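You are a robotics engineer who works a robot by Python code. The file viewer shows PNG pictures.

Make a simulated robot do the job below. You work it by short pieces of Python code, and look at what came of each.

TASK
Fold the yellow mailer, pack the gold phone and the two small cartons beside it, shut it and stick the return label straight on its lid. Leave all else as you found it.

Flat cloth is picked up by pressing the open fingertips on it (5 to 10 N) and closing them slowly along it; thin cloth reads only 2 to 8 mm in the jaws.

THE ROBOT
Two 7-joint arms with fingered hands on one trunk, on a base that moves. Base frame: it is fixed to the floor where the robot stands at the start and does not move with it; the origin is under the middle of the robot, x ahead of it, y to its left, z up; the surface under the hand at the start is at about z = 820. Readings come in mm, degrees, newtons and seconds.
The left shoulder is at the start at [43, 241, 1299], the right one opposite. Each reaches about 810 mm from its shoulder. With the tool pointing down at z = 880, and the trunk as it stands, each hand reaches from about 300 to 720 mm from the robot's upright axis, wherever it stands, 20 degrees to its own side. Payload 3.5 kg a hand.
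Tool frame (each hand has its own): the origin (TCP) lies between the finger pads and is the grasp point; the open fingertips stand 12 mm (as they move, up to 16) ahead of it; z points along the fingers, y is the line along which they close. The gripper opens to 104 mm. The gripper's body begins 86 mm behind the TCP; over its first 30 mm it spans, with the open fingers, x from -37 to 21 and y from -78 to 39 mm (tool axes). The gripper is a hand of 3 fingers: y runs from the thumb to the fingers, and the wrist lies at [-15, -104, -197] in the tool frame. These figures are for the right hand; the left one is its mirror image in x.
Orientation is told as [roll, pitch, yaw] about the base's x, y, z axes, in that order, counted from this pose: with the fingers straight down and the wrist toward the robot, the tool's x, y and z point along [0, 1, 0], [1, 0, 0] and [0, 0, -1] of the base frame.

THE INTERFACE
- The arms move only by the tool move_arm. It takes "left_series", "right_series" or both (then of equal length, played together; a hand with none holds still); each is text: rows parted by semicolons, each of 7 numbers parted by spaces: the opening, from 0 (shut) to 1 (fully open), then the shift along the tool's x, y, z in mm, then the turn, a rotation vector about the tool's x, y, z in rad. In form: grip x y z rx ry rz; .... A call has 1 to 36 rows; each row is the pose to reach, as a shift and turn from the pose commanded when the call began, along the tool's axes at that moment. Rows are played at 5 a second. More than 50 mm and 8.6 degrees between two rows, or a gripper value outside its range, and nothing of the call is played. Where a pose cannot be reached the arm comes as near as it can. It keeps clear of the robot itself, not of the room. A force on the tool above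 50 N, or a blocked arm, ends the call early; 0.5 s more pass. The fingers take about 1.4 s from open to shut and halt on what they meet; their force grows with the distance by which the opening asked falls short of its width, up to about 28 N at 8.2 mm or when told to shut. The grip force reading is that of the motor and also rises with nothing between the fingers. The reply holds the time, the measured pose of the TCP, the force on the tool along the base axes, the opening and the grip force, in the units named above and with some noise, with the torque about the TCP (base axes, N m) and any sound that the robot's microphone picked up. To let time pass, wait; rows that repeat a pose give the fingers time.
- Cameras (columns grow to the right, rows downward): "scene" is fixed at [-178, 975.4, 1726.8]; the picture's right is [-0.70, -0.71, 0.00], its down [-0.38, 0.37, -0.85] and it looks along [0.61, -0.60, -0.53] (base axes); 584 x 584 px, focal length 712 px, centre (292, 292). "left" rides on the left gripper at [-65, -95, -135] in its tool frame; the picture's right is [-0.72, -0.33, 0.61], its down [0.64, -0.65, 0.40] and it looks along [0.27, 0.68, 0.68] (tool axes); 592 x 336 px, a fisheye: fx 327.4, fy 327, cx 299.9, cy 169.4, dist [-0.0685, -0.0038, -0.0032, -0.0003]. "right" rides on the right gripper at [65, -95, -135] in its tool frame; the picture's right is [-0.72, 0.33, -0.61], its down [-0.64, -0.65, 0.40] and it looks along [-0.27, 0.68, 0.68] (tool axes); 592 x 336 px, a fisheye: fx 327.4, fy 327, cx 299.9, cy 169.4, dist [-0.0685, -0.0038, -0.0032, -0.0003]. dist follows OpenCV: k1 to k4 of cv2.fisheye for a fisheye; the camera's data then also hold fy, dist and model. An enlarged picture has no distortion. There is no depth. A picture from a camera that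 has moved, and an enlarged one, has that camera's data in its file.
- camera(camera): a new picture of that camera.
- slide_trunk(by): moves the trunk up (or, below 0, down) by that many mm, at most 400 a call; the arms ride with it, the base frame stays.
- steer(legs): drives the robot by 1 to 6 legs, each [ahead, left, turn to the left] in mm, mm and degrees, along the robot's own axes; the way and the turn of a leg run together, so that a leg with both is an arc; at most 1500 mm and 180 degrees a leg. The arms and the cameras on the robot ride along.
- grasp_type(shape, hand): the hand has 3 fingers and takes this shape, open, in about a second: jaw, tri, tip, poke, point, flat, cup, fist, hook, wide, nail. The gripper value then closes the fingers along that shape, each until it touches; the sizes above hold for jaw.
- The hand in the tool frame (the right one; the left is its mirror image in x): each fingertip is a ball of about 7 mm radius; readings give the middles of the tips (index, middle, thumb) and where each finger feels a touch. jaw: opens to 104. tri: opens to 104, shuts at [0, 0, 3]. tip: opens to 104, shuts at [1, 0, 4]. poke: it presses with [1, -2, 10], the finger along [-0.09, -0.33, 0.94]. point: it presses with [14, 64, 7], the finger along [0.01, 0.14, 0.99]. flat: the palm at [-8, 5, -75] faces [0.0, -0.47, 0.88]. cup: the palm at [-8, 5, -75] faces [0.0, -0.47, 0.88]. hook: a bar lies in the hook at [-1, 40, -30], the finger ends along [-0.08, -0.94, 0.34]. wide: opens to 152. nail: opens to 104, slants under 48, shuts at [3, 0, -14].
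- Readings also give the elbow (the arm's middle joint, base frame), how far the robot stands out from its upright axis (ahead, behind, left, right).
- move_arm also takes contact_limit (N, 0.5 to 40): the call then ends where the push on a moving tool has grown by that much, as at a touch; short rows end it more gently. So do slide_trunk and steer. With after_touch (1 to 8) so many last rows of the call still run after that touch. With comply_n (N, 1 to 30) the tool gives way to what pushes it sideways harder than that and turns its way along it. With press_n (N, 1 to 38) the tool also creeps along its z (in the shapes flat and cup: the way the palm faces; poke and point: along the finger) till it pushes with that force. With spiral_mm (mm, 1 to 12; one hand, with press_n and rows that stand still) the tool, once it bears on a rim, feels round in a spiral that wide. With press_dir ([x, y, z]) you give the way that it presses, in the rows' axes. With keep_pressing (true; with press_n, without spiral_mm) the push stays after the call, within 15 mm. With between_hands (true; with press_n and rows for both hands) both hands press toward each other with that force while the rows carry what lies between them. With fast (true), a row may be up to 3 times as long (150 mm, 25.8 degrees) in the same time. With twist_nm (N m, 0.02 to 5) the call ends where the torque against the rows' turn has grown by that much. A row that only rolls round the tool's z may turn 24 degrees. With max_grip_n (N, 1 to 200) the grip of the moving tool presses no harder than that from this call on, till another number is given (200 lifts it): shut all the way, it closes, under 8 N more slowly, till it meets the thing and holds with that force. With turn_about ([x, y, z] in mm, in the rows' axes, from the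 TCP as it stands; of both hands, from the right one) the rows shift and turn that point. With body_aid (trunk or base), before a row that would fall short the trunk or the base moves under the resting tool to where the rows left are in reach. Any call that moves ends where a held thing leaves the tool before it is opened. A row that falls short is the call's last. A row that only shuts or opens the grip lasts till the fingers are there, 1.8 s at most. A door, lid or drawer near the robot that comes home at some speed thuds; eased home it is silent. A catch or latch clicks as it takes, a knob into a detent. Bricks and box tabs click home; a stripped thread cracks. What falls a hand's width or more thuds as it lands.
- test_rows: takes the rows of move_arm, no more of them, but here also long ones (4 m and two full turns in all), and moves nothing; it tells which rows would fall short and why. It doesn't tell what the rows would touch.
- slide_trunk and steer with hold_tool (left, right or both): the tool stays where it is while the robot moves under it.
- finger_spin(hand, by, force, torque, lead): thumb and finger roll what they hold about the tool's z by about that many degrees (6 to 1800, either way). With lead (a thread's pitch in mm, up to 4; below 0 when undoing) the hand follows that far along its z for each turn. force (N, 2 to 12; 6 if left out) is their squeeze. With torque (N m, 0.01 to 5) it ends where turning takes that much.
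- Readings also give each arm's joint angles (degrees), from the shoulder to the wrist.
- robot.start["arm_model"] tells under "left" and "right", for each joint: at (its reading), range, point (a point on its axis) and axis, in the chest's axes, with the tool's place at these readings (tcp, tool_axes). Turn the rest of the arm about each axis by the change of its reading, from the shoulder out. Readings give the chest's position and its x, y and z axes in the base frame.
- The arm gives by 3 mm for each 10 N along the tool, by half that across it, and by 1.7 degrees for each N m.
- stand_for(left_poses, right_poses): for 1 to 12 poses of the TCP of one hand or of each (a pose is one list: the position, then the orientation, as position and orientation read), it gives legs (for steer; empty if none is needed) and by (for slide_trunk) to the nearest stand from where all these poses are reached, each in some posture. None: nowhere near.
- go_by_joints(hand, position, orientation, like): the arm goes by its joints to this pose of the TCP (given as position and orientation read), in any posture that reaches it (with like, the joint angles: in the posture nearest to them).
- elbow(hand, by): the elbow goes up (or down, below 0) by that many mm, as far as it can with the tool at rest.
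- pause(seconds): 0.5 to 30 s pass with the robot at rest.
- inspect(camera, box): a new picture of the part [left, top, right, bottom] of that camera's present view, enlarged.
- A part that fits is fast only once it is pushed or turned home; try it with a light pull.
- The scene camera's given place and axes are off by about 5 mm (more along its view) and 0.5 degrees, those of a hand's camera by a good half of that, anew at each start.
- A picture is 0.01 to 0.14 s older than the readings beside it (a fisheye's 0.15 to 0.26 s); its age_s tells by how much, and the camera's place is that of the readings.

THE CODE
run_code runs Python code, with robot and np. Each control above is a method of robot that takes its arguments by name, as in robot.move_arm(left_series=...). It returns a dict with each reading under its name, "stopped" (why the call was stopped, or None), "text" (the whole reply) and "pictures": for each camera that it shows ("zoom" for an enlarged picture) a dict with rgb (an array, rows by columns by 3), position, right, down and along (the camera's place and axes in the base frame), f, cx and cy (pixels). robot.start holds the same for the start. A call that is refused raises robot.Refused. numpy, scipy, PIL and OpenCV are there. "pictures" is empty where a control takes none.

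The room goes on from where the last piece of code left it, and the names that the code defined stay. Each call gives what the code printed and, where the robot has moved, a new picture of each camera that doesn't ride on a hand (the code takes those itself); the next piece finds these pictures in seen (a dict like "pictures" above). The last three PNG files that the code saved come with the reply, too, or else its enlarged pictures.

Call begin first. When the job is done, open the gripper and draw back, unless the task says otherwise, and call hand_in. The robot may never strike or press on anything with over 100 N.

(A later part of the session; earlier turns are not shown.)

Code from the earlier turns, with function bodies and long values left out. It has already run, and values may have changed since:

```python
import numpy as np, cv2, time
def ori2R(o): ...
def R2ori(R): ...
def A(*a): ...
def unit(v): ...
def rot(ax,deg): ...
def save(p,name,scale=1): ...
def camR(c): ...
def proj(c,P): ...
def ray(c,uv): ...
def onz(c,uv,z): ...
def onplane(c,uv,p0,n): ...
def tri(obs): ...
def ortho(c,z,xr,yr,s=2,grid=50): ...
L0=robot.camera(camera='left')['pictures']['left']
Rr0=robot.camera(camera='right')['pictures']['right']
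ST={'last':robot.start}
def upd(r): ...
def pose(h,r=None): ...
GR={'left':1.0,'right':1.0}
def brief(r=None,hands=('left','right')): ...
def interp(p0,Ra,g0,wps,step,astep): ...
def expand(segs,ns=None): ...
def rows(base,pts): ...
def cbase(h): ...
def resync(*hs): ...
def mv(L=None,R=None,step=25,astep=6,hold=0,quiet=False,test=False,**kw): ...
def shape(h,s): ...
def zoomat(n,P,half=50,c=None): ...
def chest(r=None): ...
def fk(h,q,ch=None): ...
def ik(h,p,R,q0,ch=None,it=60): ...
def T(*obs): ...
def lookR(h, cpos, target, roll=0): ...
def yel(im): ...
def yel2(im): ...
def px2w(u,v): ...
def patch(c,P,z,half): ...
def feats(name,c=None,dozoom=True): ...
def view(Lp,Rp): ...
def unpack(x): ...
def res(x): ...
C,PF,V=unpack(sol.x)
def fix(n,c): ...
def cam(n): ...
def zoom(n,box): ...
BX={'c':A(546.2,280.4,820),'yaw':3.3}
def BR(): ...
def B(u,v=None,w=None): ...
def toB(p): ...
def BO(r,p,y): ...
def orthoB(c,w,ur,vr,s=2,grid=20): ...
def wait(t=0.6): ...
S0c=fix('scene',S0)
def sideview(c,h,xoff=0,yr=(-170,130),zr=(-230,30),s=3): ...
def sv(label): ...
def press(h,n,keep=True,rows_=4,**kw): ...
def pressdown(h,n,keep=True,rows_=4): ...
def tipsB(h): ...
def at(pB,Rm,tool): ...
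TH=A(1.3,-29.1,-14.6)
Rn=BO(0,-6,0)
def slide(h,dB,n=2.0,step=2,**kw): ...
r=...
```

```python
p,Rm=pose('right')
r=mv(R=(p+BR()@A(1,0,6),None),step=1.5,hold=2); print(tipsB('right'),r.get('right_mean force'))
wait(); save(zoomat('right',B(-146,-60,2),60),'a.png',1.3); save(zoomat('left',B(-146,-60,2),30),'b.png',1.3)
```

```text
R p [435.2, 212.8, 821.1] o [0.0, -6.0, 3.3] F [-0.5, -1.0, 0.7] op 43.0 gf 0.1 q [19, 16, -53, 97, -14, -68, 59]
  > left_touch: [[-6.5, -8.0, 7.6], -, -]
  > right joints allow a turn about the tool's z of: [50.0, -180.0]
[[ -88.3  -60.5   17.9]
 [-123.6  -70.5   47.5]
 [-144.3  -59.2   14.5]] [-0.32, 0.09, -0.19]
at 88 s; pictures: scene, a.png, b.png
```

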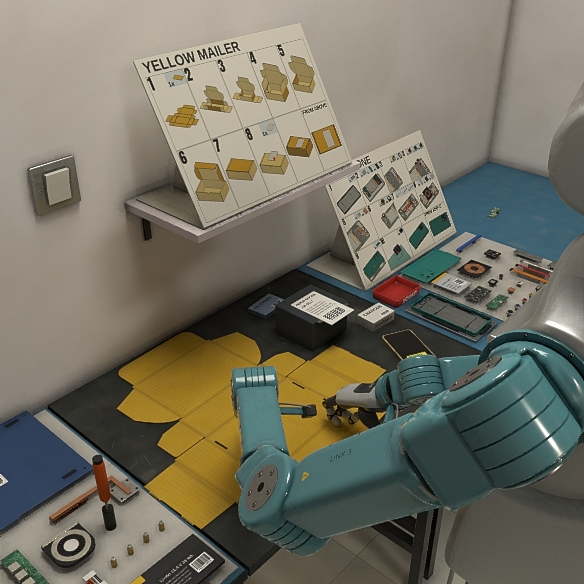

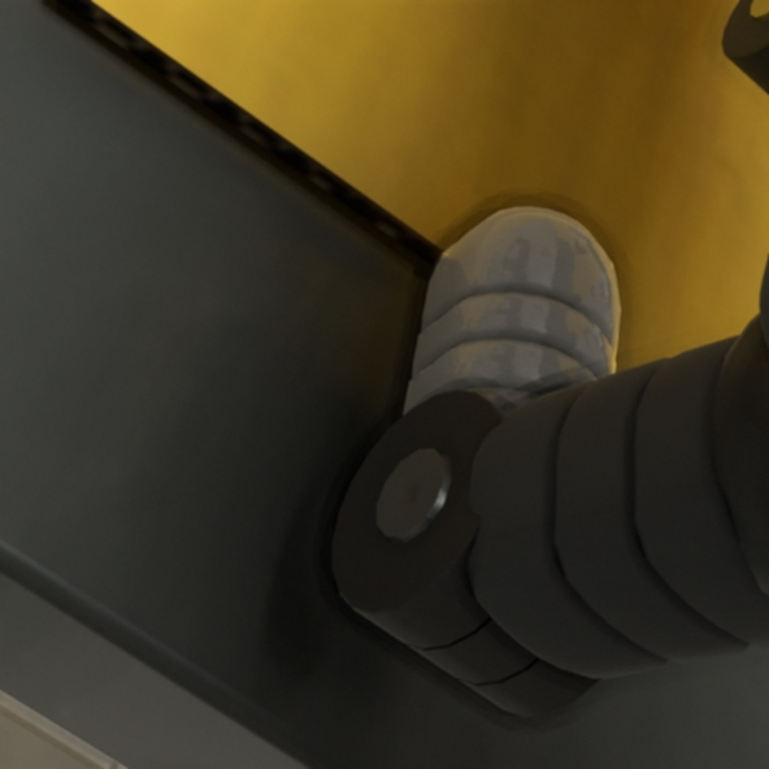

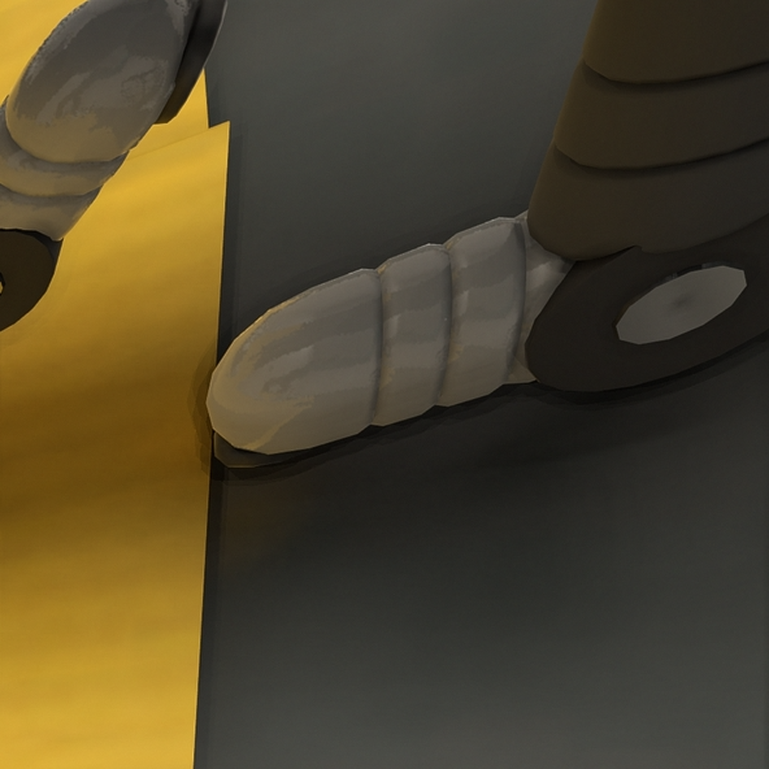

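```python
lib4=r'''
# panels: name: (parent, hinge point(u,v), hinge outward dir, outline)
def _mir(pl,su,sv): return [(su*a,sv*b) for a,b in pl]
PAN={'floor':(None,None,None,[(-74,-116),(74,-116),(74,116),(-74,116)]),
 'front':('floor',(-74,0),(-1,0),[(-74,-113),(-146,-113),(-146,-10),(-135,0),(-146,10),(-146,113),(-74,113)]),
 'back':('floor',(74,0),(1,0),[(74,-113),(145.5,-113),(145.5,113),(74,113)]),
 'lid':('back',(145.5,0),(1,0),[(145.5,-105),(290,-105),(290,105),(145.5,105)]),
 'tuck':('lid',(290,0),(1,0),[(290,-100),(338,-100),(351,-94),(356,-82),(356,82),(351,94),(338,100),(290,100)])}
_ear=[(77.5,113),(77.5,179),(81,183),(128,183),(140.5,158),(144,113)]
for sv_,nm in ((1,'L'),(-1,'R')):
    PAN['earF'+nm]=('front',(0,113*sv_),(0,sv_),_mir(_ear,-1,sv_))
    PAN['earB'+nm]=('back',(0,113*sv_),(0,sv_),_mir(_ear,1,sv_))
    PAN['side'+nm]=('floor',(0,116*sv_),(0,sv_),_mir([(-75.5,116),(-75.5,188),(75.5,188),(75.5,116)],1,sv_))
    PAN['top'+nm]=('side'+nm,(0,188*sv_),(0,sv_),_mir([(-71.5,188),(-71.5,194.5),(71.5,194.5),(71.5,188)],1,sv_))
    PAN['inner'+nm]=('top'+nm,(0,194.5*sv_),(0,sv_),_mir([(-71.5,194.5),(-68.5,263.5),(-53,263.5),(-52,266.5),(-26,266.5),(-25,263.5),(25,263.5),(26,266.5),(52,266.5),(53,263.5),(68.5,263.5),(71.5,194.5)],1,sv_))
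    PAN['dust'+nm]=('lid',(0,105*sv_),(0,sv_),_mir([(148,105),(151,119),(160,132),(180,149),(209,167.5),(261.5,167.5),(283,105)],1,sv_))
ANG={k:0. for k in PAN}
def panT(n,ang=None):
    ang=ang or ANG; par,hp,d,_=PAN[n]
    if par is None: return np.eye(3),np.zeros(3)
    Rp,tp=panT(par,ang); d3=A(d[0],d[1],0); ax=np.cross(d3,[0,0,1]); h=A(hp[0],hp[1],1.5)
    Ri=rot(ax,ang.get(n,0)); return Rp@Ri, tp+Rp@(h-Ri@h)
def onpan(n,u,v,w=1.5,ang=None):
    Rp,tp=panT(n,ang); return Rp@A(u,v,w)+tp
def overlay(c,ang=None,scale=1.5,only=None,w=2.):
    im=cv2.resize(np.ascontiguousarray(c['rgb']).astype(np.uint8),None,fx=scale,fy=scale,interpolation=cv2.INTER_CUBIC)
    polys=[[onpan(n,a,b,w,ang) for a,b in PAN[n][3]] for n in PAN if not only or n in only]
    polys+=[[A(su*24,sv*107,2),A(su*54,sv*107,2),A(su*54,sv*112,2),A(su*24,sv*112,2)] for su in (1,-1) for sv in (1,-1)]
    for pl in polys:
        pl=np.array(pl); Q=np.concatenate([np.linspace(pl[i],pl[(i+1)%len(pl)],8) for i in range(len(pl))])
        uv=(proj(c,B(Q))+.5)*scale-.5
        ok=(np.abs(uv)<5000).all(1)
        for i in range(len(uv)-1):
            if ok[i] and ok[i+1]: cv2.line(im,tuple((uv[i]*8).astype(int)),tuple((uv[i+1]*8).astype(int)),(255,0,255),1,cv2.LINE_AA,3)
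    return im
FB=toB(PF); FB[:,2]=2
REFB=[yel2(orthoB(S0c,2,(P[0]-hh,P[0]+hh),(P[1]-hh,P[1]+hh),4,0)) for P,hh in zip(FB,[18]*4+[10]*16)]
def findpose(cams,idx=range(4),rng=14,apply=True,thr=0.75):
    src=[];dst=[]
    for c in cams:
        for i in idx:
            P=FB[i]; hh=(18 if i<4 else 10)+rng
            im=yel2(orthoB(c,2,(P[0]-hh,P[0]+hh),(P[1]-hh,P[1]+hh),4,0))
            if im.std()<1e-3: continue
            m=cv2.matchTemplate(im,REFB[i],cv2.TM_CCOEFF_NORMED); _,mx,_,(a,b)=cv2.minMaxLoc(m)
            if mx>(thr if i<4 else .96) and 0<a<m.shape[1]-1 and 0<b<m.shape[0]-1:
                src.append(P[:2]); dst.append(P[:2]+A(rng-b/4,rng-a/4)); print('  f',i,round(mx,2),(dst[-1]-src[-1]).round(1))
    if len(src)<2: print('too few'); return
    src=np.array(src);dst=np.array(dst); s0=src-src.mean(0); d0=dst-dst.mean(0)
    th=np.arctan2((s0[:,0]*d0[:,1]-s0[:,1]*d0[:,0]).sum(),(s0*d0).sum()); R2=rot([0,0,1],np.degrees(th))[:2,:2]
    t=dst.mean(0)-R2@src.mean(0); print('shift',t.round(1),'turn',round(np.degrees(th),2),'rms',np.sqrt(((src@R2.T+t-dst)**2).mean()).round(2))
    if apply: BX['c']=B(t[0],t[1],0); BX['yaw']+=np.degrees(th); print(BX)
'''
open('lib4.py','w').write(lib4); exec(lib4)
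sz=zoom('scene',[110,310,340,540])
findpose([sz,cam('left'),cam('right')],idx=[0,1,2,3,6,7,9,10,11],rng=20)
print(tipsB('right'))
save(overlay(sz),'a.png')
```

```text
f 0 0.98 [0.2 3. ]
  f 2 0.98 [8.5 3. ]
  f 7 0.98 [-5.  -0.5]
  f 9 1.0 [-1.8 11. ]
  f 10 1.0 [10.2 11.5]
  f 11 1.0 [-2.2  6. ]
  f 10 0.97 [ 8.5 13.5]
shift [4.1 2.1] turn 2.05 rms 0.72
{'c': array([550.21660132, 282.73842735, 820.        ]), 'yaw': np.float64(5.352597491711521)}
[[ -94.6  -59.2   17.9]
 [-130.3  -67.9   47.5]
 [-150.5  -55.8   14.5]]
at 88 s; pictures: a.png
```

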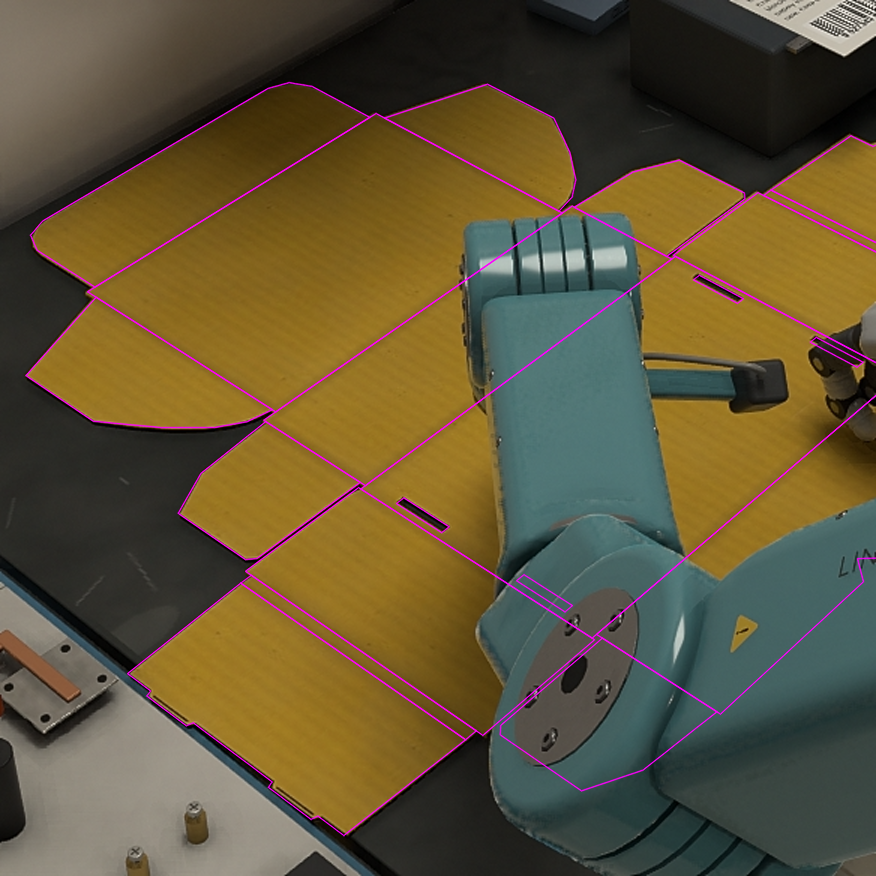

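```python
Rn=pose('right')[1]
NT=TH+Rn.T@(BR()@A(4.5,0,-7))   # nail front in tool frame
def arcF(a,r,v): return (-74-r*np.cos(np.radians(a)),v,1.5+r*np.sin(np.radians(a)))
resync('right')
r=mv(R=[(at(arcF(a,71.3,-56),Rn,NT),Rn) for a in np.arange(7,31,2.5)],hold=3); print(tipsB('right'),r.get('right_mean force'))
wait(); ANG['front']=29
save(overlay(cam('left'),scale=2),'a.png'); save(cam('right'),'b.png',2)
```

```text
R p [445.7, 214.7, 852.0] o [0.0, -6.0, 3.3] F [0.0, 0.7, -0.5] op 43.0 gf 0.1 q [21, 16, -52, 100, -11, -73, 56]
  > left_touch: [[-7.0, -7.8, 7.1], -, -]
  > right joints allow a turn about the tool's z of: [50.0, -220.0]
[[ -84.   -58.3   48.8]
 [-119.6  -67.1   78.4]
 [-139.9  -55.    45.4]] [-0.06, 0.07, -0.22]
at 91 s; pictures: scene, a.png, b.png
```

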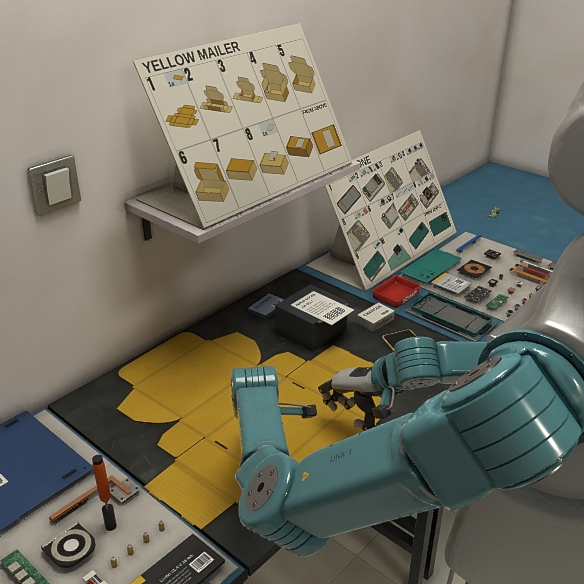

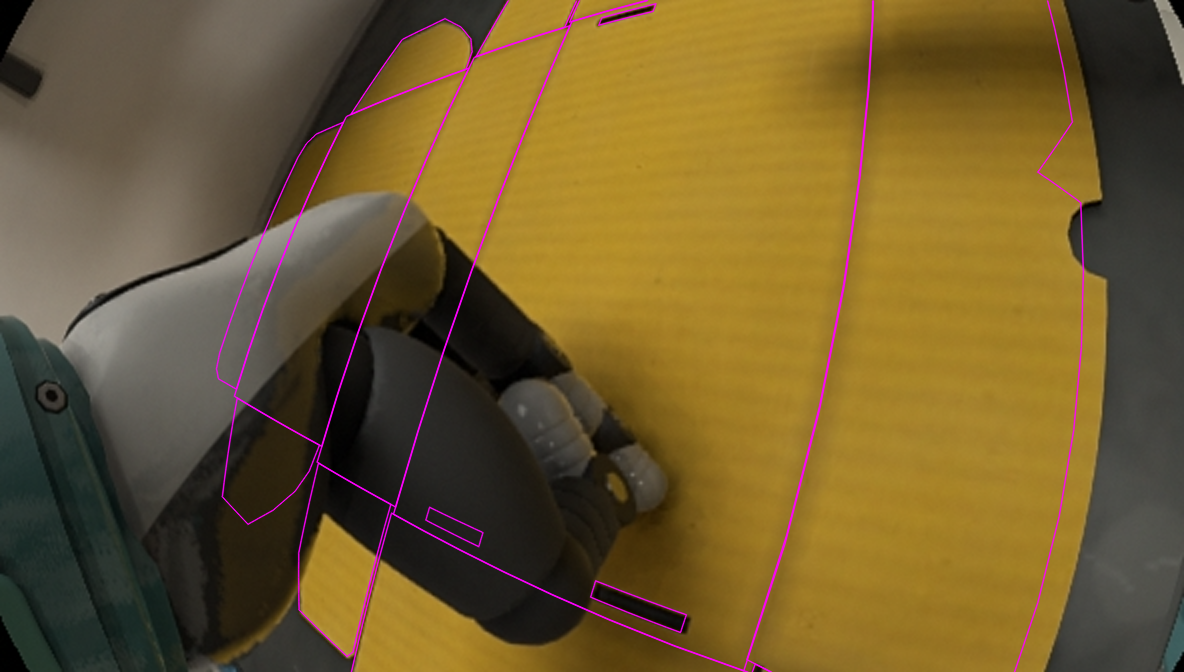

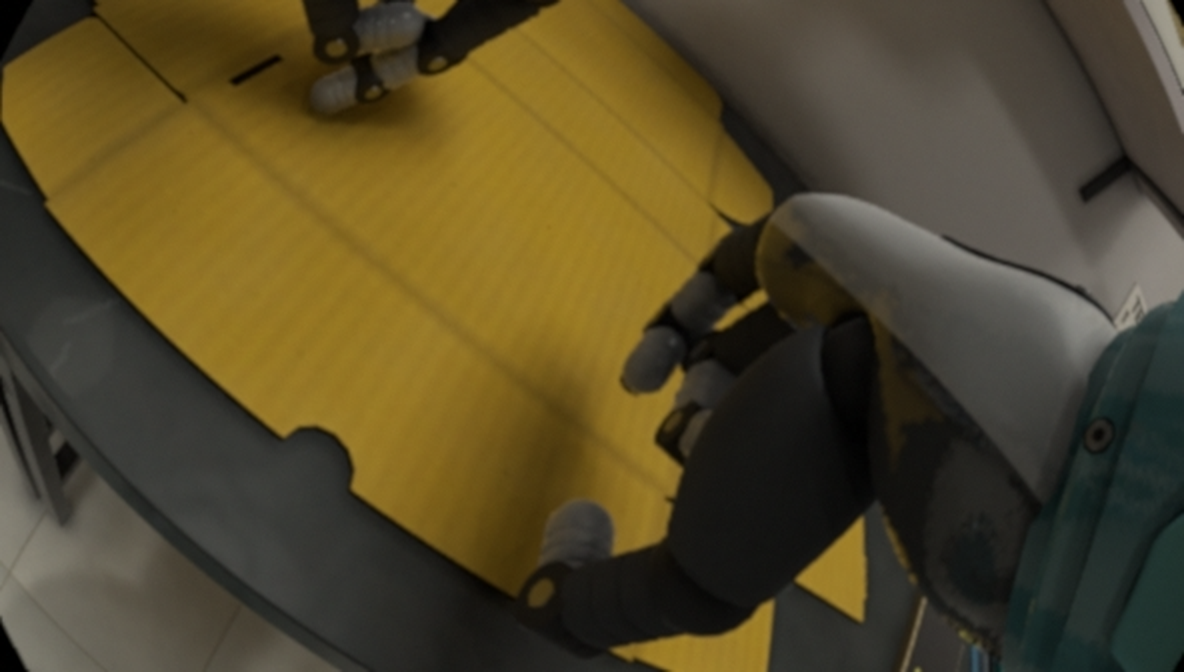

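```python
ANG['front']=0
mv(R=(B(-140,-70,50),None),quiet=True)
resync('left'); p,Rm=pose('left'); mv(L=(p+A(0,0,45),None),quiet=True)
shape('left','jaw')
Rl=BO(0,1,-80)
mv(L=(B(10,20,45),Rl),test=True)
mv(L=(B(10,20,45),Rl))
mv(L=(B(10,20,22),Rl),quiet=True)
r=mv(L=(B(10,20,5),Rl),step=3,contact_limit=4)
r=pressdown('left',12); brief(r,('left',)); print(tipsB('left'))
wait(); findpose([zoom('scene',[110,310,340,540]),cam('right')],idx=[0,1,2,3,6,7,9,10,11],rng=12)
save(overlay(cam('right'),scale=2),'a.png')
```

```text
every row is in reach
left fingertips at the last pose, as now bent (base frame): [[567.0, 246.0, 857.0], [583.0, 251.0, 856.0], [542.0, 361.0, 860.0]]
L p [558.5, 302.9, 861.1] o [-0.3, 0.8, -74.8] F [-0.2, -0.4, 0.0] op 103.6 gf 0.1 q [63, -5, -50, 20, 78, -58, -73]
  > left joints allow a turn about the tool's z of: [0.0, 0.0]
!! off left 16.0 mm 0.4 deg
!! off left 28.0 mm 0.3 deg
L p [555.8, 304.3, 852.9] o [-0.2, 0.8, -74.7] F [-1.0, -0.5, -1.1] op 103.6 gf 0.0 q [66, -10, -50, 7, 82, -56, -81]
  > left hand out of reach, approached as far as the arm can: row 3 (row 3: the arm is stretched; short by 4.0 mm and 0.0 degrees)
  > left joints allow a turn about the tool's z of: [0.0, 0.0]
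L p [554.7, 303.8, 848.7] o [-0.2, 0.9, -74.7] F [0.0, 0.3, 0.5] op 103.6 gf 0.1 q [65, -9, -50, 7, 82, -55, -81]
  > left hand out of reach, approached as far as the arm can: row 1 (row 1: the arm is stretched; short by 0.0 mm and 0.0 degrees)
  > left joints allow a turn about the tool's z of: [0.0, 0.0]
[[ 10.6 -37.5  24.2]
 [ 27.7 -35.   23. ]
 [ -3.5  79.6  27.3]]
  f 0 0.94 [-0.2 -0.5]
  f 1 0.95 [ 0.  -0.8]
  f 7 0.97 [ 0.  -0.2]
  f 9 1.0 [-0.2  0. ]
  f 10 1.0 [0.5 0. ]
  f 11 1.0 [ 0.  -0.5]
  f 1 0.89 [ 2.5 -0.8]
shift [ 0.5 -0.5] turn 0.09 rms 0.64
{'c': array([550.79356295, 282.27564465, 820.        ]), 'yaw': np.float64(5.442856913628398)}
at 100 s; pictures: scene, a.png
```

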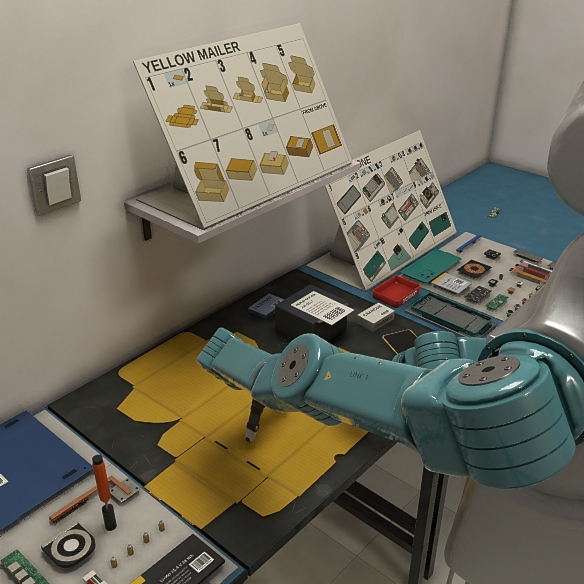

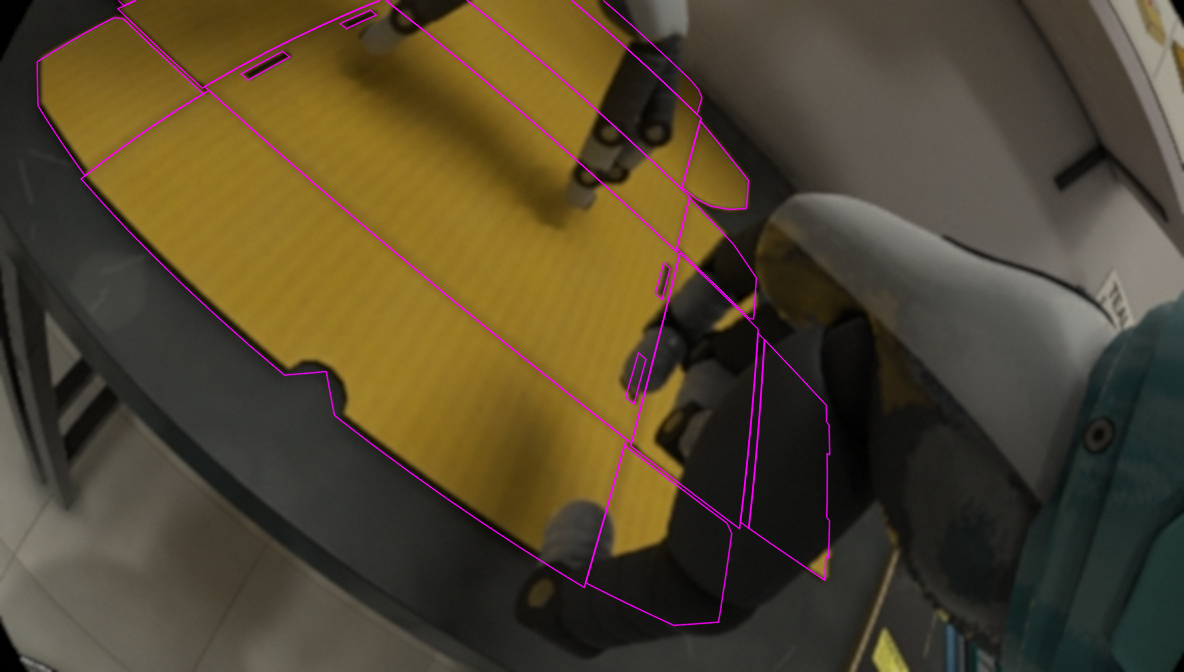

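```python
Sc=fix('scene',robot.start['pictures']['scene'])
print('screwdriver foot',onz(Sc,(110,527),825),'top',onplane(Sc,(97,456),onz(Sc,(110,527),825),unit([.6,-.6,0])))
resync()
mv(L=(B(-70,60,190),BO(0,5,-70)),R=(B(-150,-110,190),BO(0,5,0)))
r=upd(robot.steer(legs=[[60,0,0]])); resync()
r=upd(robot.slide_trunk(by=-70)); resync(); print(r['text'])
```

```text
screwdriver foot [558.00764996 638.40628235 825.        ] top [557.20737583 637.60600823 977.7898252 ]
L p [475.6, 336.1, 1009.9] o [0.0, 5.1, -64.2] F [0.6, -0.3, 0.0] op 103.8 gf 0.0 q [60, 25, -58, 92, 66, -74, -13]
R p [409.6, 156.6, 1009.3] o [0.0, 4.9, 5.4] F [-0.2, 0.2, -0.4] op 43.0 gf 0.1 q [31, 20, -38, 127, 14, -109, 44]
  > left joints allow a turn about the tool's z of: [80.0, -180.0]
  > right joints allow a turn about the tool's z of: [10.0, -240.0]
time_s: 105.4
left_position: [536.5, 339.3, 940.8]
left_orientation: [0.2, 5.2, -64.3]
left_contact_force: [-0.4, 0.9, 0.7]
left_ft_torque: [-0.02, -0.03, 0.03]
left_opening: 103.8
left_finger_force: 0.1
left_shape: jaw
left_fingertips: [[-5.9, 58.0, 3.6], [11.4, 58.5, 4.7], [0.4, -59.9, 2.3]]
left_joint angles: [56.9, 23.5, -50.9, 97.0, 61.5, -79.9, -12.5]
left_elbow: [327.2, 616.4, 1062.2]
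right_position: [471.1, 160.7, 939.4]
right_orientation: [0.1, 4.9, 5.4]
right_contact_force: [-0.2, 0.1, 0.4]
right_ft_torque: [0.01, -0.03, 0.02]
right_opening: 43.0
right_finger_force: 0.1
right_shape: nail
right_fingertips: [[0.6, 28.0, -13.9], [-9.4, -4.0, -47.1], [1.9, -28.0, -16.4]]
right_joint angles: [26.3, 13.0, -31.6, 130.6, 6.1, -112.8, 34.0]
right_elbow: [254.0, -25.3, 956.9]
trunk travel left (down, up): [-325.0, 429.0]
robot x, y, heading: [55.6, 262.9, 3.2]
stands out: [535.0, 240.0, 414.0, 361.0]
chest position: [93.3, 261.1, 1230.2]
chest axes: [[0.9928, 0.0521, -0.108], [-0.0524, 0.9986, 0.0001], [0.1079, 0.0056, 0.9941]]
at 105 s; pictures: scene
```

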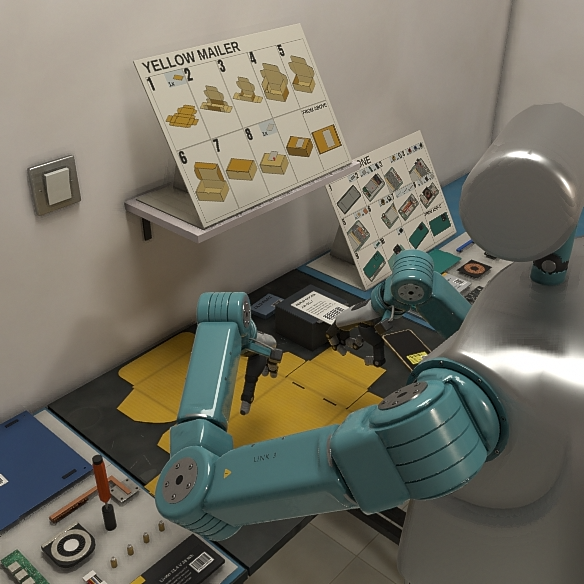

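```python
TC=A(546.2,280.4,820); TR=rot([0,0,1],3.3)
def toT(p): return (np.asarray(p,float)-TC)@TR
def Tt(u,v,w): return TC+TR@A(u,v,w)
L0c=fix('left',L0); R0c=fix('right',Rr0)
def h2(uv): return (np.array(uv)+.5)/2-.5
def TT(*o): P,e=tri(o); return toT(P).round(1),e
print('shelf L top',TT((Sc,(197,236)),(L0c,h2((299,80)))))
print('shelf R top',TT((Sc,(360,164)),(R0c,h2((932,148)))))
print('label FL',TT((L0c,h2((888,106))),(R0c,h2((369,249)))))
print('label FR',TT((L0c,h2((946,48))),(R0c,h2((461,320)))))
print('label BL',TT((L0c,h2((792,55))),(R0c,h2((449,157)))))
print('label BR',TT((L0c,h2((848,3))),(R0c,h2((525,219)))))
print('disp top BL',TT((Sc,(277,303)),(R0c,h2((441,129)))))
print('charger FL',TT((L0c,h2((1012,67))),(R0c,h2((470,413)))))
print('charger BL',TT((L0c,h2((974,41))),(R0c,h2((501,368)))))
print('charger FR',TT((L0c,h2((1057,28))),(R0c,h2((548,476)))))
print('screwdriver',toT((557,638,978)))
save(zoom('scene',[230,270,370,410]),'a.png',1.5)
```

```text
shelf L top (array([169.4,  23.9, 344.4]), [0.3, 0.3])
shelf R top (array([ 165.9, -434. ,  344.1]), [0.3, 0.3])
label FL (array([  68.9, -233.3,   73.9]), [0.9, 0.9])
label FR (array([  74.1, -309.8,   68.8]), [0.5, 0.5])
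label BL (array([ 184.1, -232.5,   74. ]), [0.4, 0.4])
label BR (array([ 185.5, -308.5,   73.6]), [0.5, 0.5])
disp top BL (array([ 202.9, -212.7,   77.8]), [2.8, 2.8])
charger FL (array([  48.9, -356.3,   25.4]), [1.2, 1.2])
charger BL (array([  93.6, -360.2,   29.1]), [0.8, 0.8])
charger FR (array([  46.3, -432.5,   19.1]), [0.1, 0.1])
screwdriver [ 31.36698766 356.38534213 158.        ]
at 105 s; pictures: a.png
```

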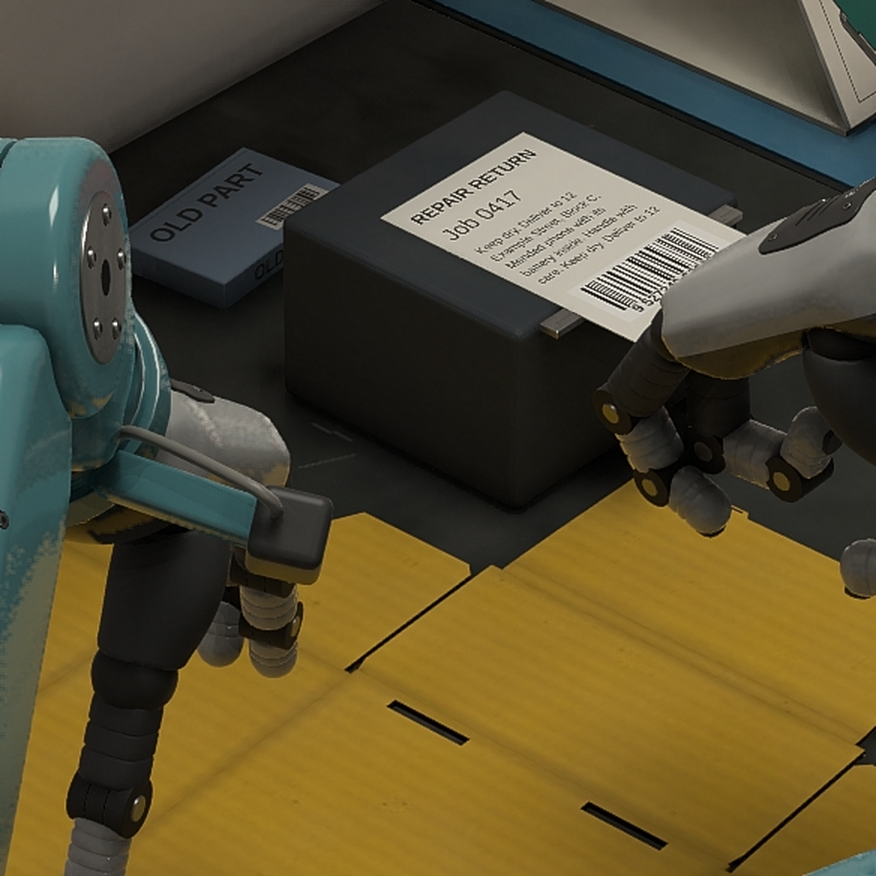

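```python
lib5=r'''
TC=A(546.2,280.4,820); TR=rot([0,0,1],3.3)
def toT(p): return (np.asarray(p,float)-TC)@TR
def Tt(u,v,w): return TC+TR@A(u,v,w)
def TO(r,p,y): return TR@ori2R([r,p,y])
OBST={'shelf':((165,-440,322),(370,30,600)),'bracket':((250,-30,235),(370,15,325)),'bracket2':((250,-420,235),(370,-375,325)),'dispenser':((95,-335,0),(228,-206,78)),'label':((67,-312,68),(100,-231,76)),
 'wall':((366,-2000,-500),(500,2000,1500)),'screwdriver':((18,343,0),(44,369,162)),'sheet2':((110,-900,0),(370,-450,250)),'leftparts':((-200,280,0),(370,900,40)),'rightparts':((-200,-1200,0),(370,-450,28)),'table':((-182,-1500,-30),(370,1500,-4))}
def spheres(h,p,Rm,q=None):
    sx=1 if h=='right' else -1
    S=[((-3,28,-80),24),((-3,0,-98),25),((-5,-30,-112),28),((-8,-55,-128),38),((-12,-80,-163),46),((-15,-104,-197),50),((65,-95,-138),22),((35,-85,-150),15),((0,-32,-70),20),((0,40,-45),20)]
    out=[(p+Rm@A(a[0]*sx,a[1],a[2]),r,i) for i,(a,r) in enumerate(S)]
    if q is not None:
        pts=fk(h,q)[2]
        for t in (.25,.5,.75,1): out.append((pts[5]+(pts[3]-pts[5])*t,45 if t<1 else 60,'arm'))
    return out
def clearance(h,pts,verbose=False):
    q=np.array(ST['last'][h+'_joint angles']); worst={}; maxreach=0; emax=0
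    for k,(p,Rm,g) in enumerate(pts):
        q,e=ik(h,p,Rm,q,it=15); J=fk(h,q)[2]; maxreach=max(maxreach,np.linalg.norm(p+Rm@A(-15*(1 if h=='right' else -1),-104,-197)-J[1])); emax=max(emax,e)
        for c,r,i in spheres(h,p,Rm,q):
            t=toT(c)
            for n,(lo,hi) in OBST.items():
                d=np.linalg.norm(np.maximum(np.maximum(A(*lo)-t,t-A(*hi)),0))-r
                if d<worst.get(n,(30,))[0]: worst[n]=(round(d),i,k)
    return worst,round(maxreach),round(emax,1),q.round()
_mv0=globals().get('_mv0',mv)
def mv(L=None,R=None,step=25,astep=6,force=False,**kw):
    for h,w in (('left',L),('right',R)):
        if w is None: continue
        if isinstance(w,tuple): w=[w]
        pts=expand(interp(*cbase(h),GR[h],w,30,8))
        worst,reach,e,q=clearance(h,pts)
        w2={n:v for n,v in worst.items() if n!='table' or v[0]<8}
        if w2 or reach>585 or e>2 or kw.get('test'): print('  [chk]',h,w2,'reach',reach,'ikerr',e,q)
        if not force and not kw.get('test') and (any(v[0]<6 for v in w2.values()) or reach>597): raise RuntimeError('clearance')
    return _mv0(L=L,R=R,step=step,astep=astep,**kw)
def press(h,n,keep=True,rows_=4,**kw):
    s='; '.join(['%.3f 0 0 0 0 0 0'%GR[h]]*rows_)
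    r=upd(robot.move_arm(**{h+'_series':s},press_n=n,keep_pressing=keep,**kw)); resync(h); return r
def pressdown(h,n,keep=True,rows_=4):
    d=pose(h)[1].T@A(0,0,-1); return press(h,n,keep,rows_,press_dir=[float(x) for x in d])
def tipsB(h):
    p,Rm=pose(h); return toB(p+np.array(ST['last'][h+'_fingertips'])@Rm.T).round(1)
def at(pB,Rm,tool): return B(pB)-Rm@np.asarray(tool,float)
def tdir(h,dB): return [float(x) for x in cbase(h)[1].T@(BR()@unit(dB))]
'''
open('lib5.py','w').write(lib5); exec(lib5)
Rl=BO(0,1,-75)
mv(L=(B(10,15,22),Rl))
r=mv(L=(B(10,15,5),Rl),step=3,contact_limit=4)
r=pressdown('left',12); brief(r,('left',)); print(tipsB('left'))
Rn=BO(0,-6,0); TH=np.array(ST['last']['right_fingertips'][2])
mv(R=(at((-160,-30,22),Rn,TH),Rn))
wait(); findpose([zoom('scene',[110,310,340,540]),cam('right')],idx=[0,1,2,3,6,7,9,10,11],rng=12)
save(overlay(cam('right'),scale=2),'a.png')
```

```text
L p [559.9, 298.0, 839.6] o [0.0, 0.9, -69.5] F [-0.6, -0.1, 0.0] op 103.8 gf 0.1 q [51, 15, -54, 78, 61, -64, -30]
  > left joints allow a turn about the tool's z of: [50.0, -120.0]
STOPPED: stopped in row 5 (left hand): the force on the tool changed by as much as was asked; the commanded pose now lies on the row's line, as far along as the tool got
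L p [559.7, 297.1, 835.5] o [0.0, 0.5, -69.6] F [0.0, 1.2, 0.8] op 103.9 gf 0.1 q [51, 15, -54, 77, 61, -63, -31]
  > left_touch: [-, [9.2, 62.2, 12.2], -]
  > left joints allow a turn about the tool's z of: [50.0, -120.0]
  > stopped in row 5 (left hand): the force on the tool changed by as much as was asked; the commanded pose now lies on the row's line, as far along as the tool got
L p [560.4, 297.1, 833.5] o [0.3, -0.4, -69.4] F [0.6, 2.5, 9.6] op 103.2 gf 0.0 q [50, 15, -54, 77, 61, -62, -32]
  > left_touch: [-, [8.7, 61.3, 10.9], -]
  > left joints allow a turn about the tool's z of: [50.0, -120.0]
[[ 20.5 -43.7  10.3]
 [ 37.6 -40.4  10.8]
 [ -5.   71.9  10.8]]
R p [422.5, 234.3, 828.7] o [-0.1, -5.8, 5.5] F [-0.3, -0.4, 0.3] op 43.0 gf 0.0 q [10, 13, -52, 122, -22, -86, 48]
  > left_touch: [-, [8.3, 60.7, 12.2], -]
  > right joints allow a turn about the tool's z of: [30.0, -280.0]
  f 2 0.99 [-0.2  0. ]
  f 9 1.0 [-0.5  0. ]
  f 10 1.0 [-0.2  0.2]
  f 11 1.0 [-0.2 -0.2]
  f 1 0.94 [1.8 0.2]
shift [0.1 0.1] turn -0.04 rms 0.6
{'c': array([550.85494421, 282.42176518, 820.        ]), 'yaw': np.float64(5.403366928405244)}
at 112 s; pictures: scene, a.png
```

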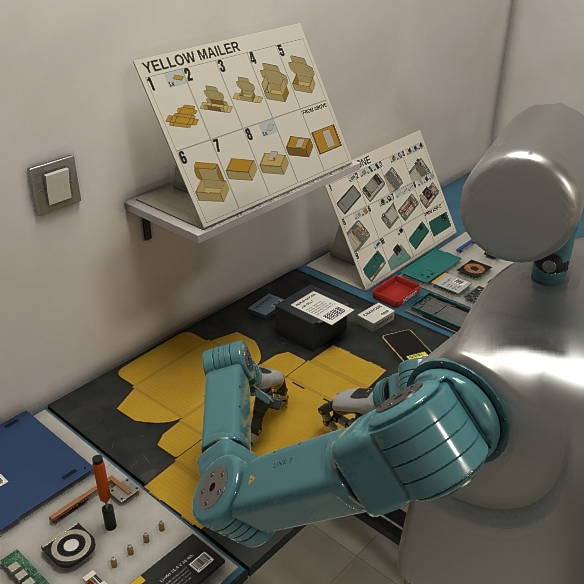

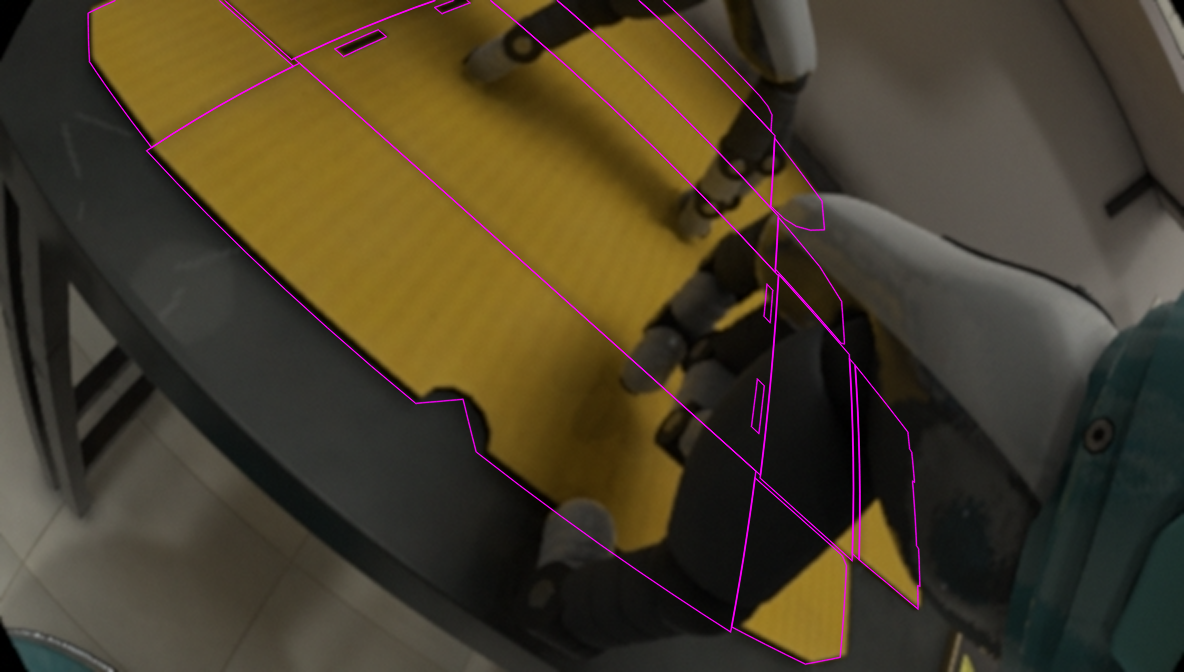

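```python
r=mv(R=(at((-158,-35,13),Rn,TH),Rn),quiet=True)
r=mv(R=(at((-158,-35,3),Rn,TH),Rn),step=1.5,contact_limit=2); print(tipsB('right')[2])
slide('right',(4,0,0),n=1.5); slide('right',(3,0,0),n=1.5)
r=press('right',4,keep=False,press_dir=tdir('right',(1,0,-0.15))); brief(r); print(tipsB('right')[2])
p,Rm=pose('right')
r=mv(R=[(p+BR()@A(72*(1-np.cos(np.radians(a))),0,72*np.sin(np.radians(a))),None) for a in np.arange(1.5,16,1.5)],press_n=4,press_dir=tdir('right',(1,0,-0.15))); print(tipsB('right')[2])
wait(); ANG['front']=15
save(overlay(cam('left'),scale=2),'a.png'); save(cam('right'),'b.png',2)
```

```text
STOPPED: stopped in row 5 (right hand): the force on the tool changed by as much as was asked; the commanded pose now lies on the row's line, as far along as the tool got
R p [426.5, 230.8, 815.9] o [-0.1, -5.8, 5.5] F [-1.1, -0.3, 0.6] op 42.5 gf 0.0 q [9, 14, -52, 120, -22, -83, 49]
  > left_touch: [-, [9.7, 63.5, 12.4], -]
  > right_touch: [-, -, [-2.4, -32.0, -7.3]]
  > right joints allow a turn about the tool's z of: [30.0, -280.0]
  > stopped in row 5 (right hand): the force on the tool changed by as much as was asked; the commanded pose now lies on the row's line, as far along as the tool got
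[-159.1  -38.8    8.2]
[[-97.8, -37.6, 12.5], [-154.9, -35.9, 7.0]] F [-0.7, -0.1, 2.3] touch [None, None, [-1.4, -31.9, -7.0]]
[[-95.1, -38.8, 12.7], [-152.2, -37.2, 7.2]] F [-0.8, 0.5, 2.6] touch [None, None, [-1.6, -31.7, -6.5]]
L p [561.0, 294.5, 833.9] o [0.3, -0.7, -69.4] F [0.4, 1.0, 11.2] op 103.8 gf 0.1 q [50, 15, -54, 77, 61, -62, -32]
R p [435.5, 231.5, 816.8] o [0.0, -5.7, 5.4] F [-3.9, 0.9, 2.4] op 42.1 gf 0.0 q [10, 13, -51, 119, -21, -83, 49]
  > left_touch: [-, [9.2, 63.0, 11.4], -]
  > right_touch: [-, -, [-1.1, -27.4, -8.0]]
  > right joints allow a turn about the tool's z of: [30.0, -270.0]
[-149.3  -38.4    9.3]
R p [441.2, 233.3, 833.4] o [-0.1, -5.9, 5.5] F [0.3, -0.2, 0.5] op 43.0 gf 0.1 q [11, 12, -50, 120, -20, -86, 47]
  > left_touch: [-, [8.8, 61.5, 10.9], -]
  > right joints allow a turn about the tool's z of: [30.0, -270.0]
[-143.5  -37.2   25.8]
at 121 s; pictures: scene, a.png, b.png
```

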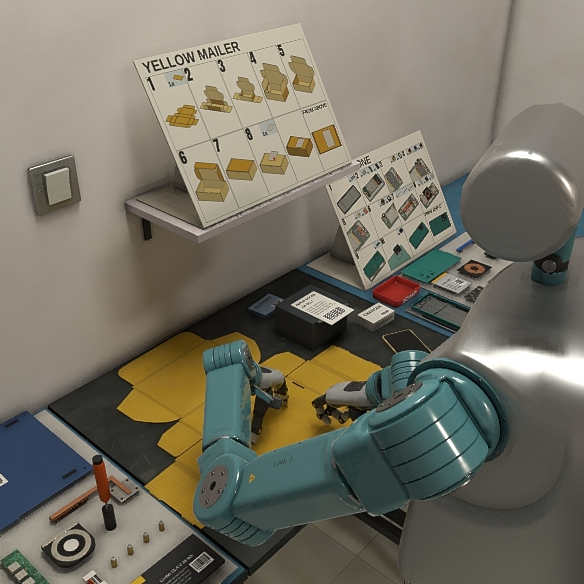

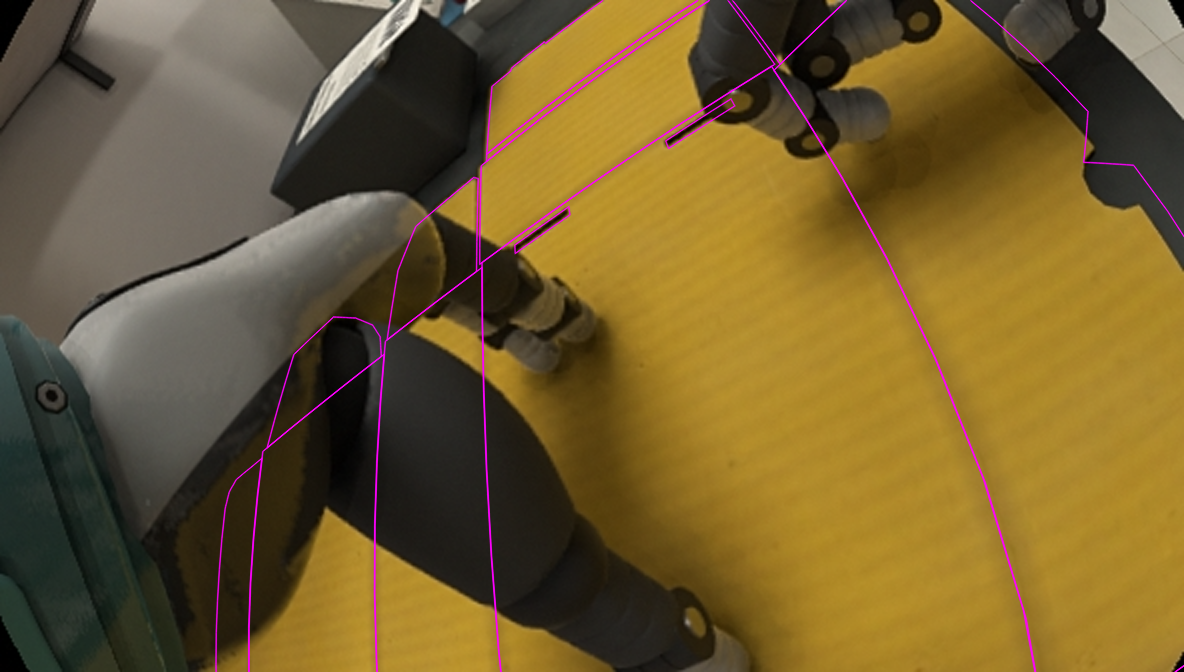

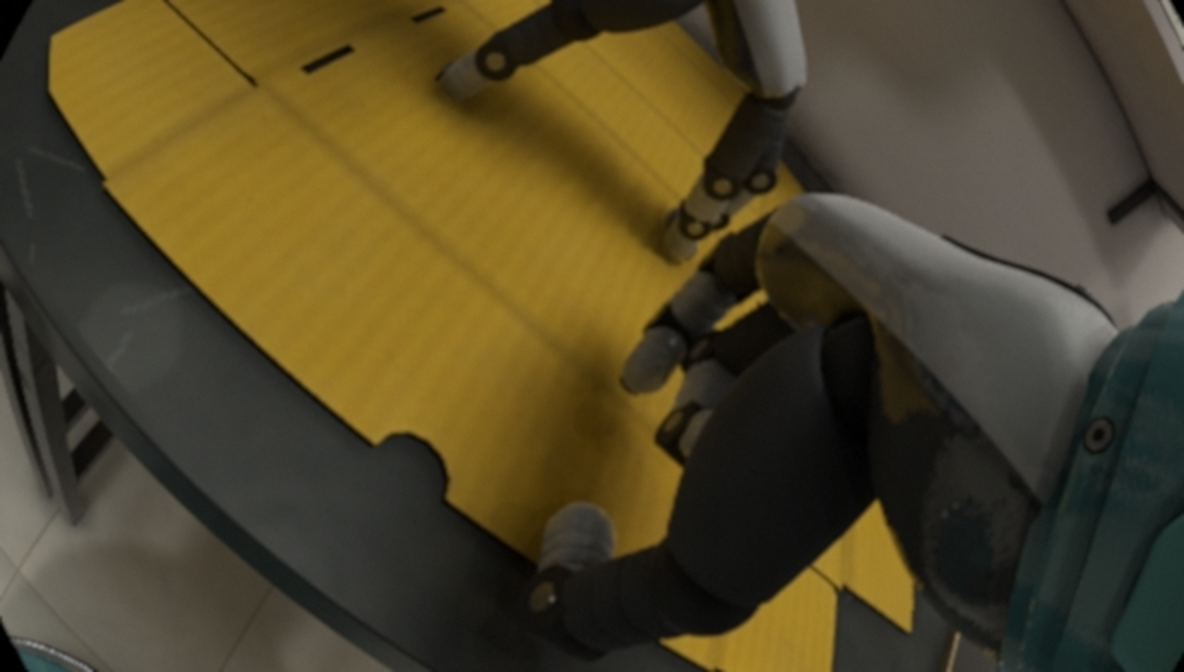

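```python
ANG['front']=0
mv(R=(B(-150,-150,90),BO(0,5,10)),quiet=True)
resync('left'); p,Rm=pose('left')
Rl2=Rm@rot([1,0,0],0)
Rl2=BO(0,-2.0,-75)
r=mv(L=(p,Rl2),hold=3,press_n=12,press_dir=tdir('left',(0,0,-1)),keep_pressing=True); print(tipsB('left'))
p,Rm=pose('left')
r=mv(L=(p+TR@A(-30,-1,0),rot([0,0,1],-1)@Rm),step=6,press_n=12,press_dir=tdir('left',(0,0,-1)),keep_pressing=True)
wait(); BX['c']=BX['c']+TR@A(-30,-1,0); BX['yaw']-=1
sz=zoom('scene',[110,310,340,540]); findpose([sz,cam('left'),cam('right')],idx=[0,1,2,3,6,7,9,10,11],rng=20); print(toT(BX['c']))
save(overlay(sz),'a.png'); save(overlay(cam('right'),scale=2),'b.png')
```

```text
L p [561.4, 296.2, 833.3] o [-0.1, -1.7, -69.6] F [1.5, 0.5, 11.7] op 98.0 gf 0.1 q [50, 15, -54, 76, 62, -61, -33]
  > left_touch: [-, [10.2, 62.2, 10.9], [-0.3, -60.2, 7.9]]
  > left joints allow a turn about the tool's z of: [50.0, -120.0]
[[ 21.1 -44.9  11.4]
 [ 37.2 -41.3  11.5]
 [ -3.6  70.5  10.7]]
L p [533.8, 295.0, 831.4] o [-0.1, -1.3, -70.2] F [4.4, 0.8, 13.4] op 93.5 gf 0.0 q [47, 18, -54, 85, 59, -62, -28]
  > left_touch: [-, [10.2, 61.1, 10.2], [-2.6, -60.7, 9.3]]
  > left joints allow a turn about the tool's z of: [70.0, -110.0]
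  f 2 0.79 [-4.8 -6.2]
  f 2 0.78 [-11.   -5.5]
  f 2 0.78 [-4.5 -5.8]
shift [-6.8 -5.8] turn 0.0 rms 2.14
{'c': array([514.68004755, 273.36213888, 820.        ]), 'yaw': np.float64(4.403366928405244)}
[-31.87281422  -5.21177566   0.        ]
at 129 s; pictures: scene, a.png, b.png
```

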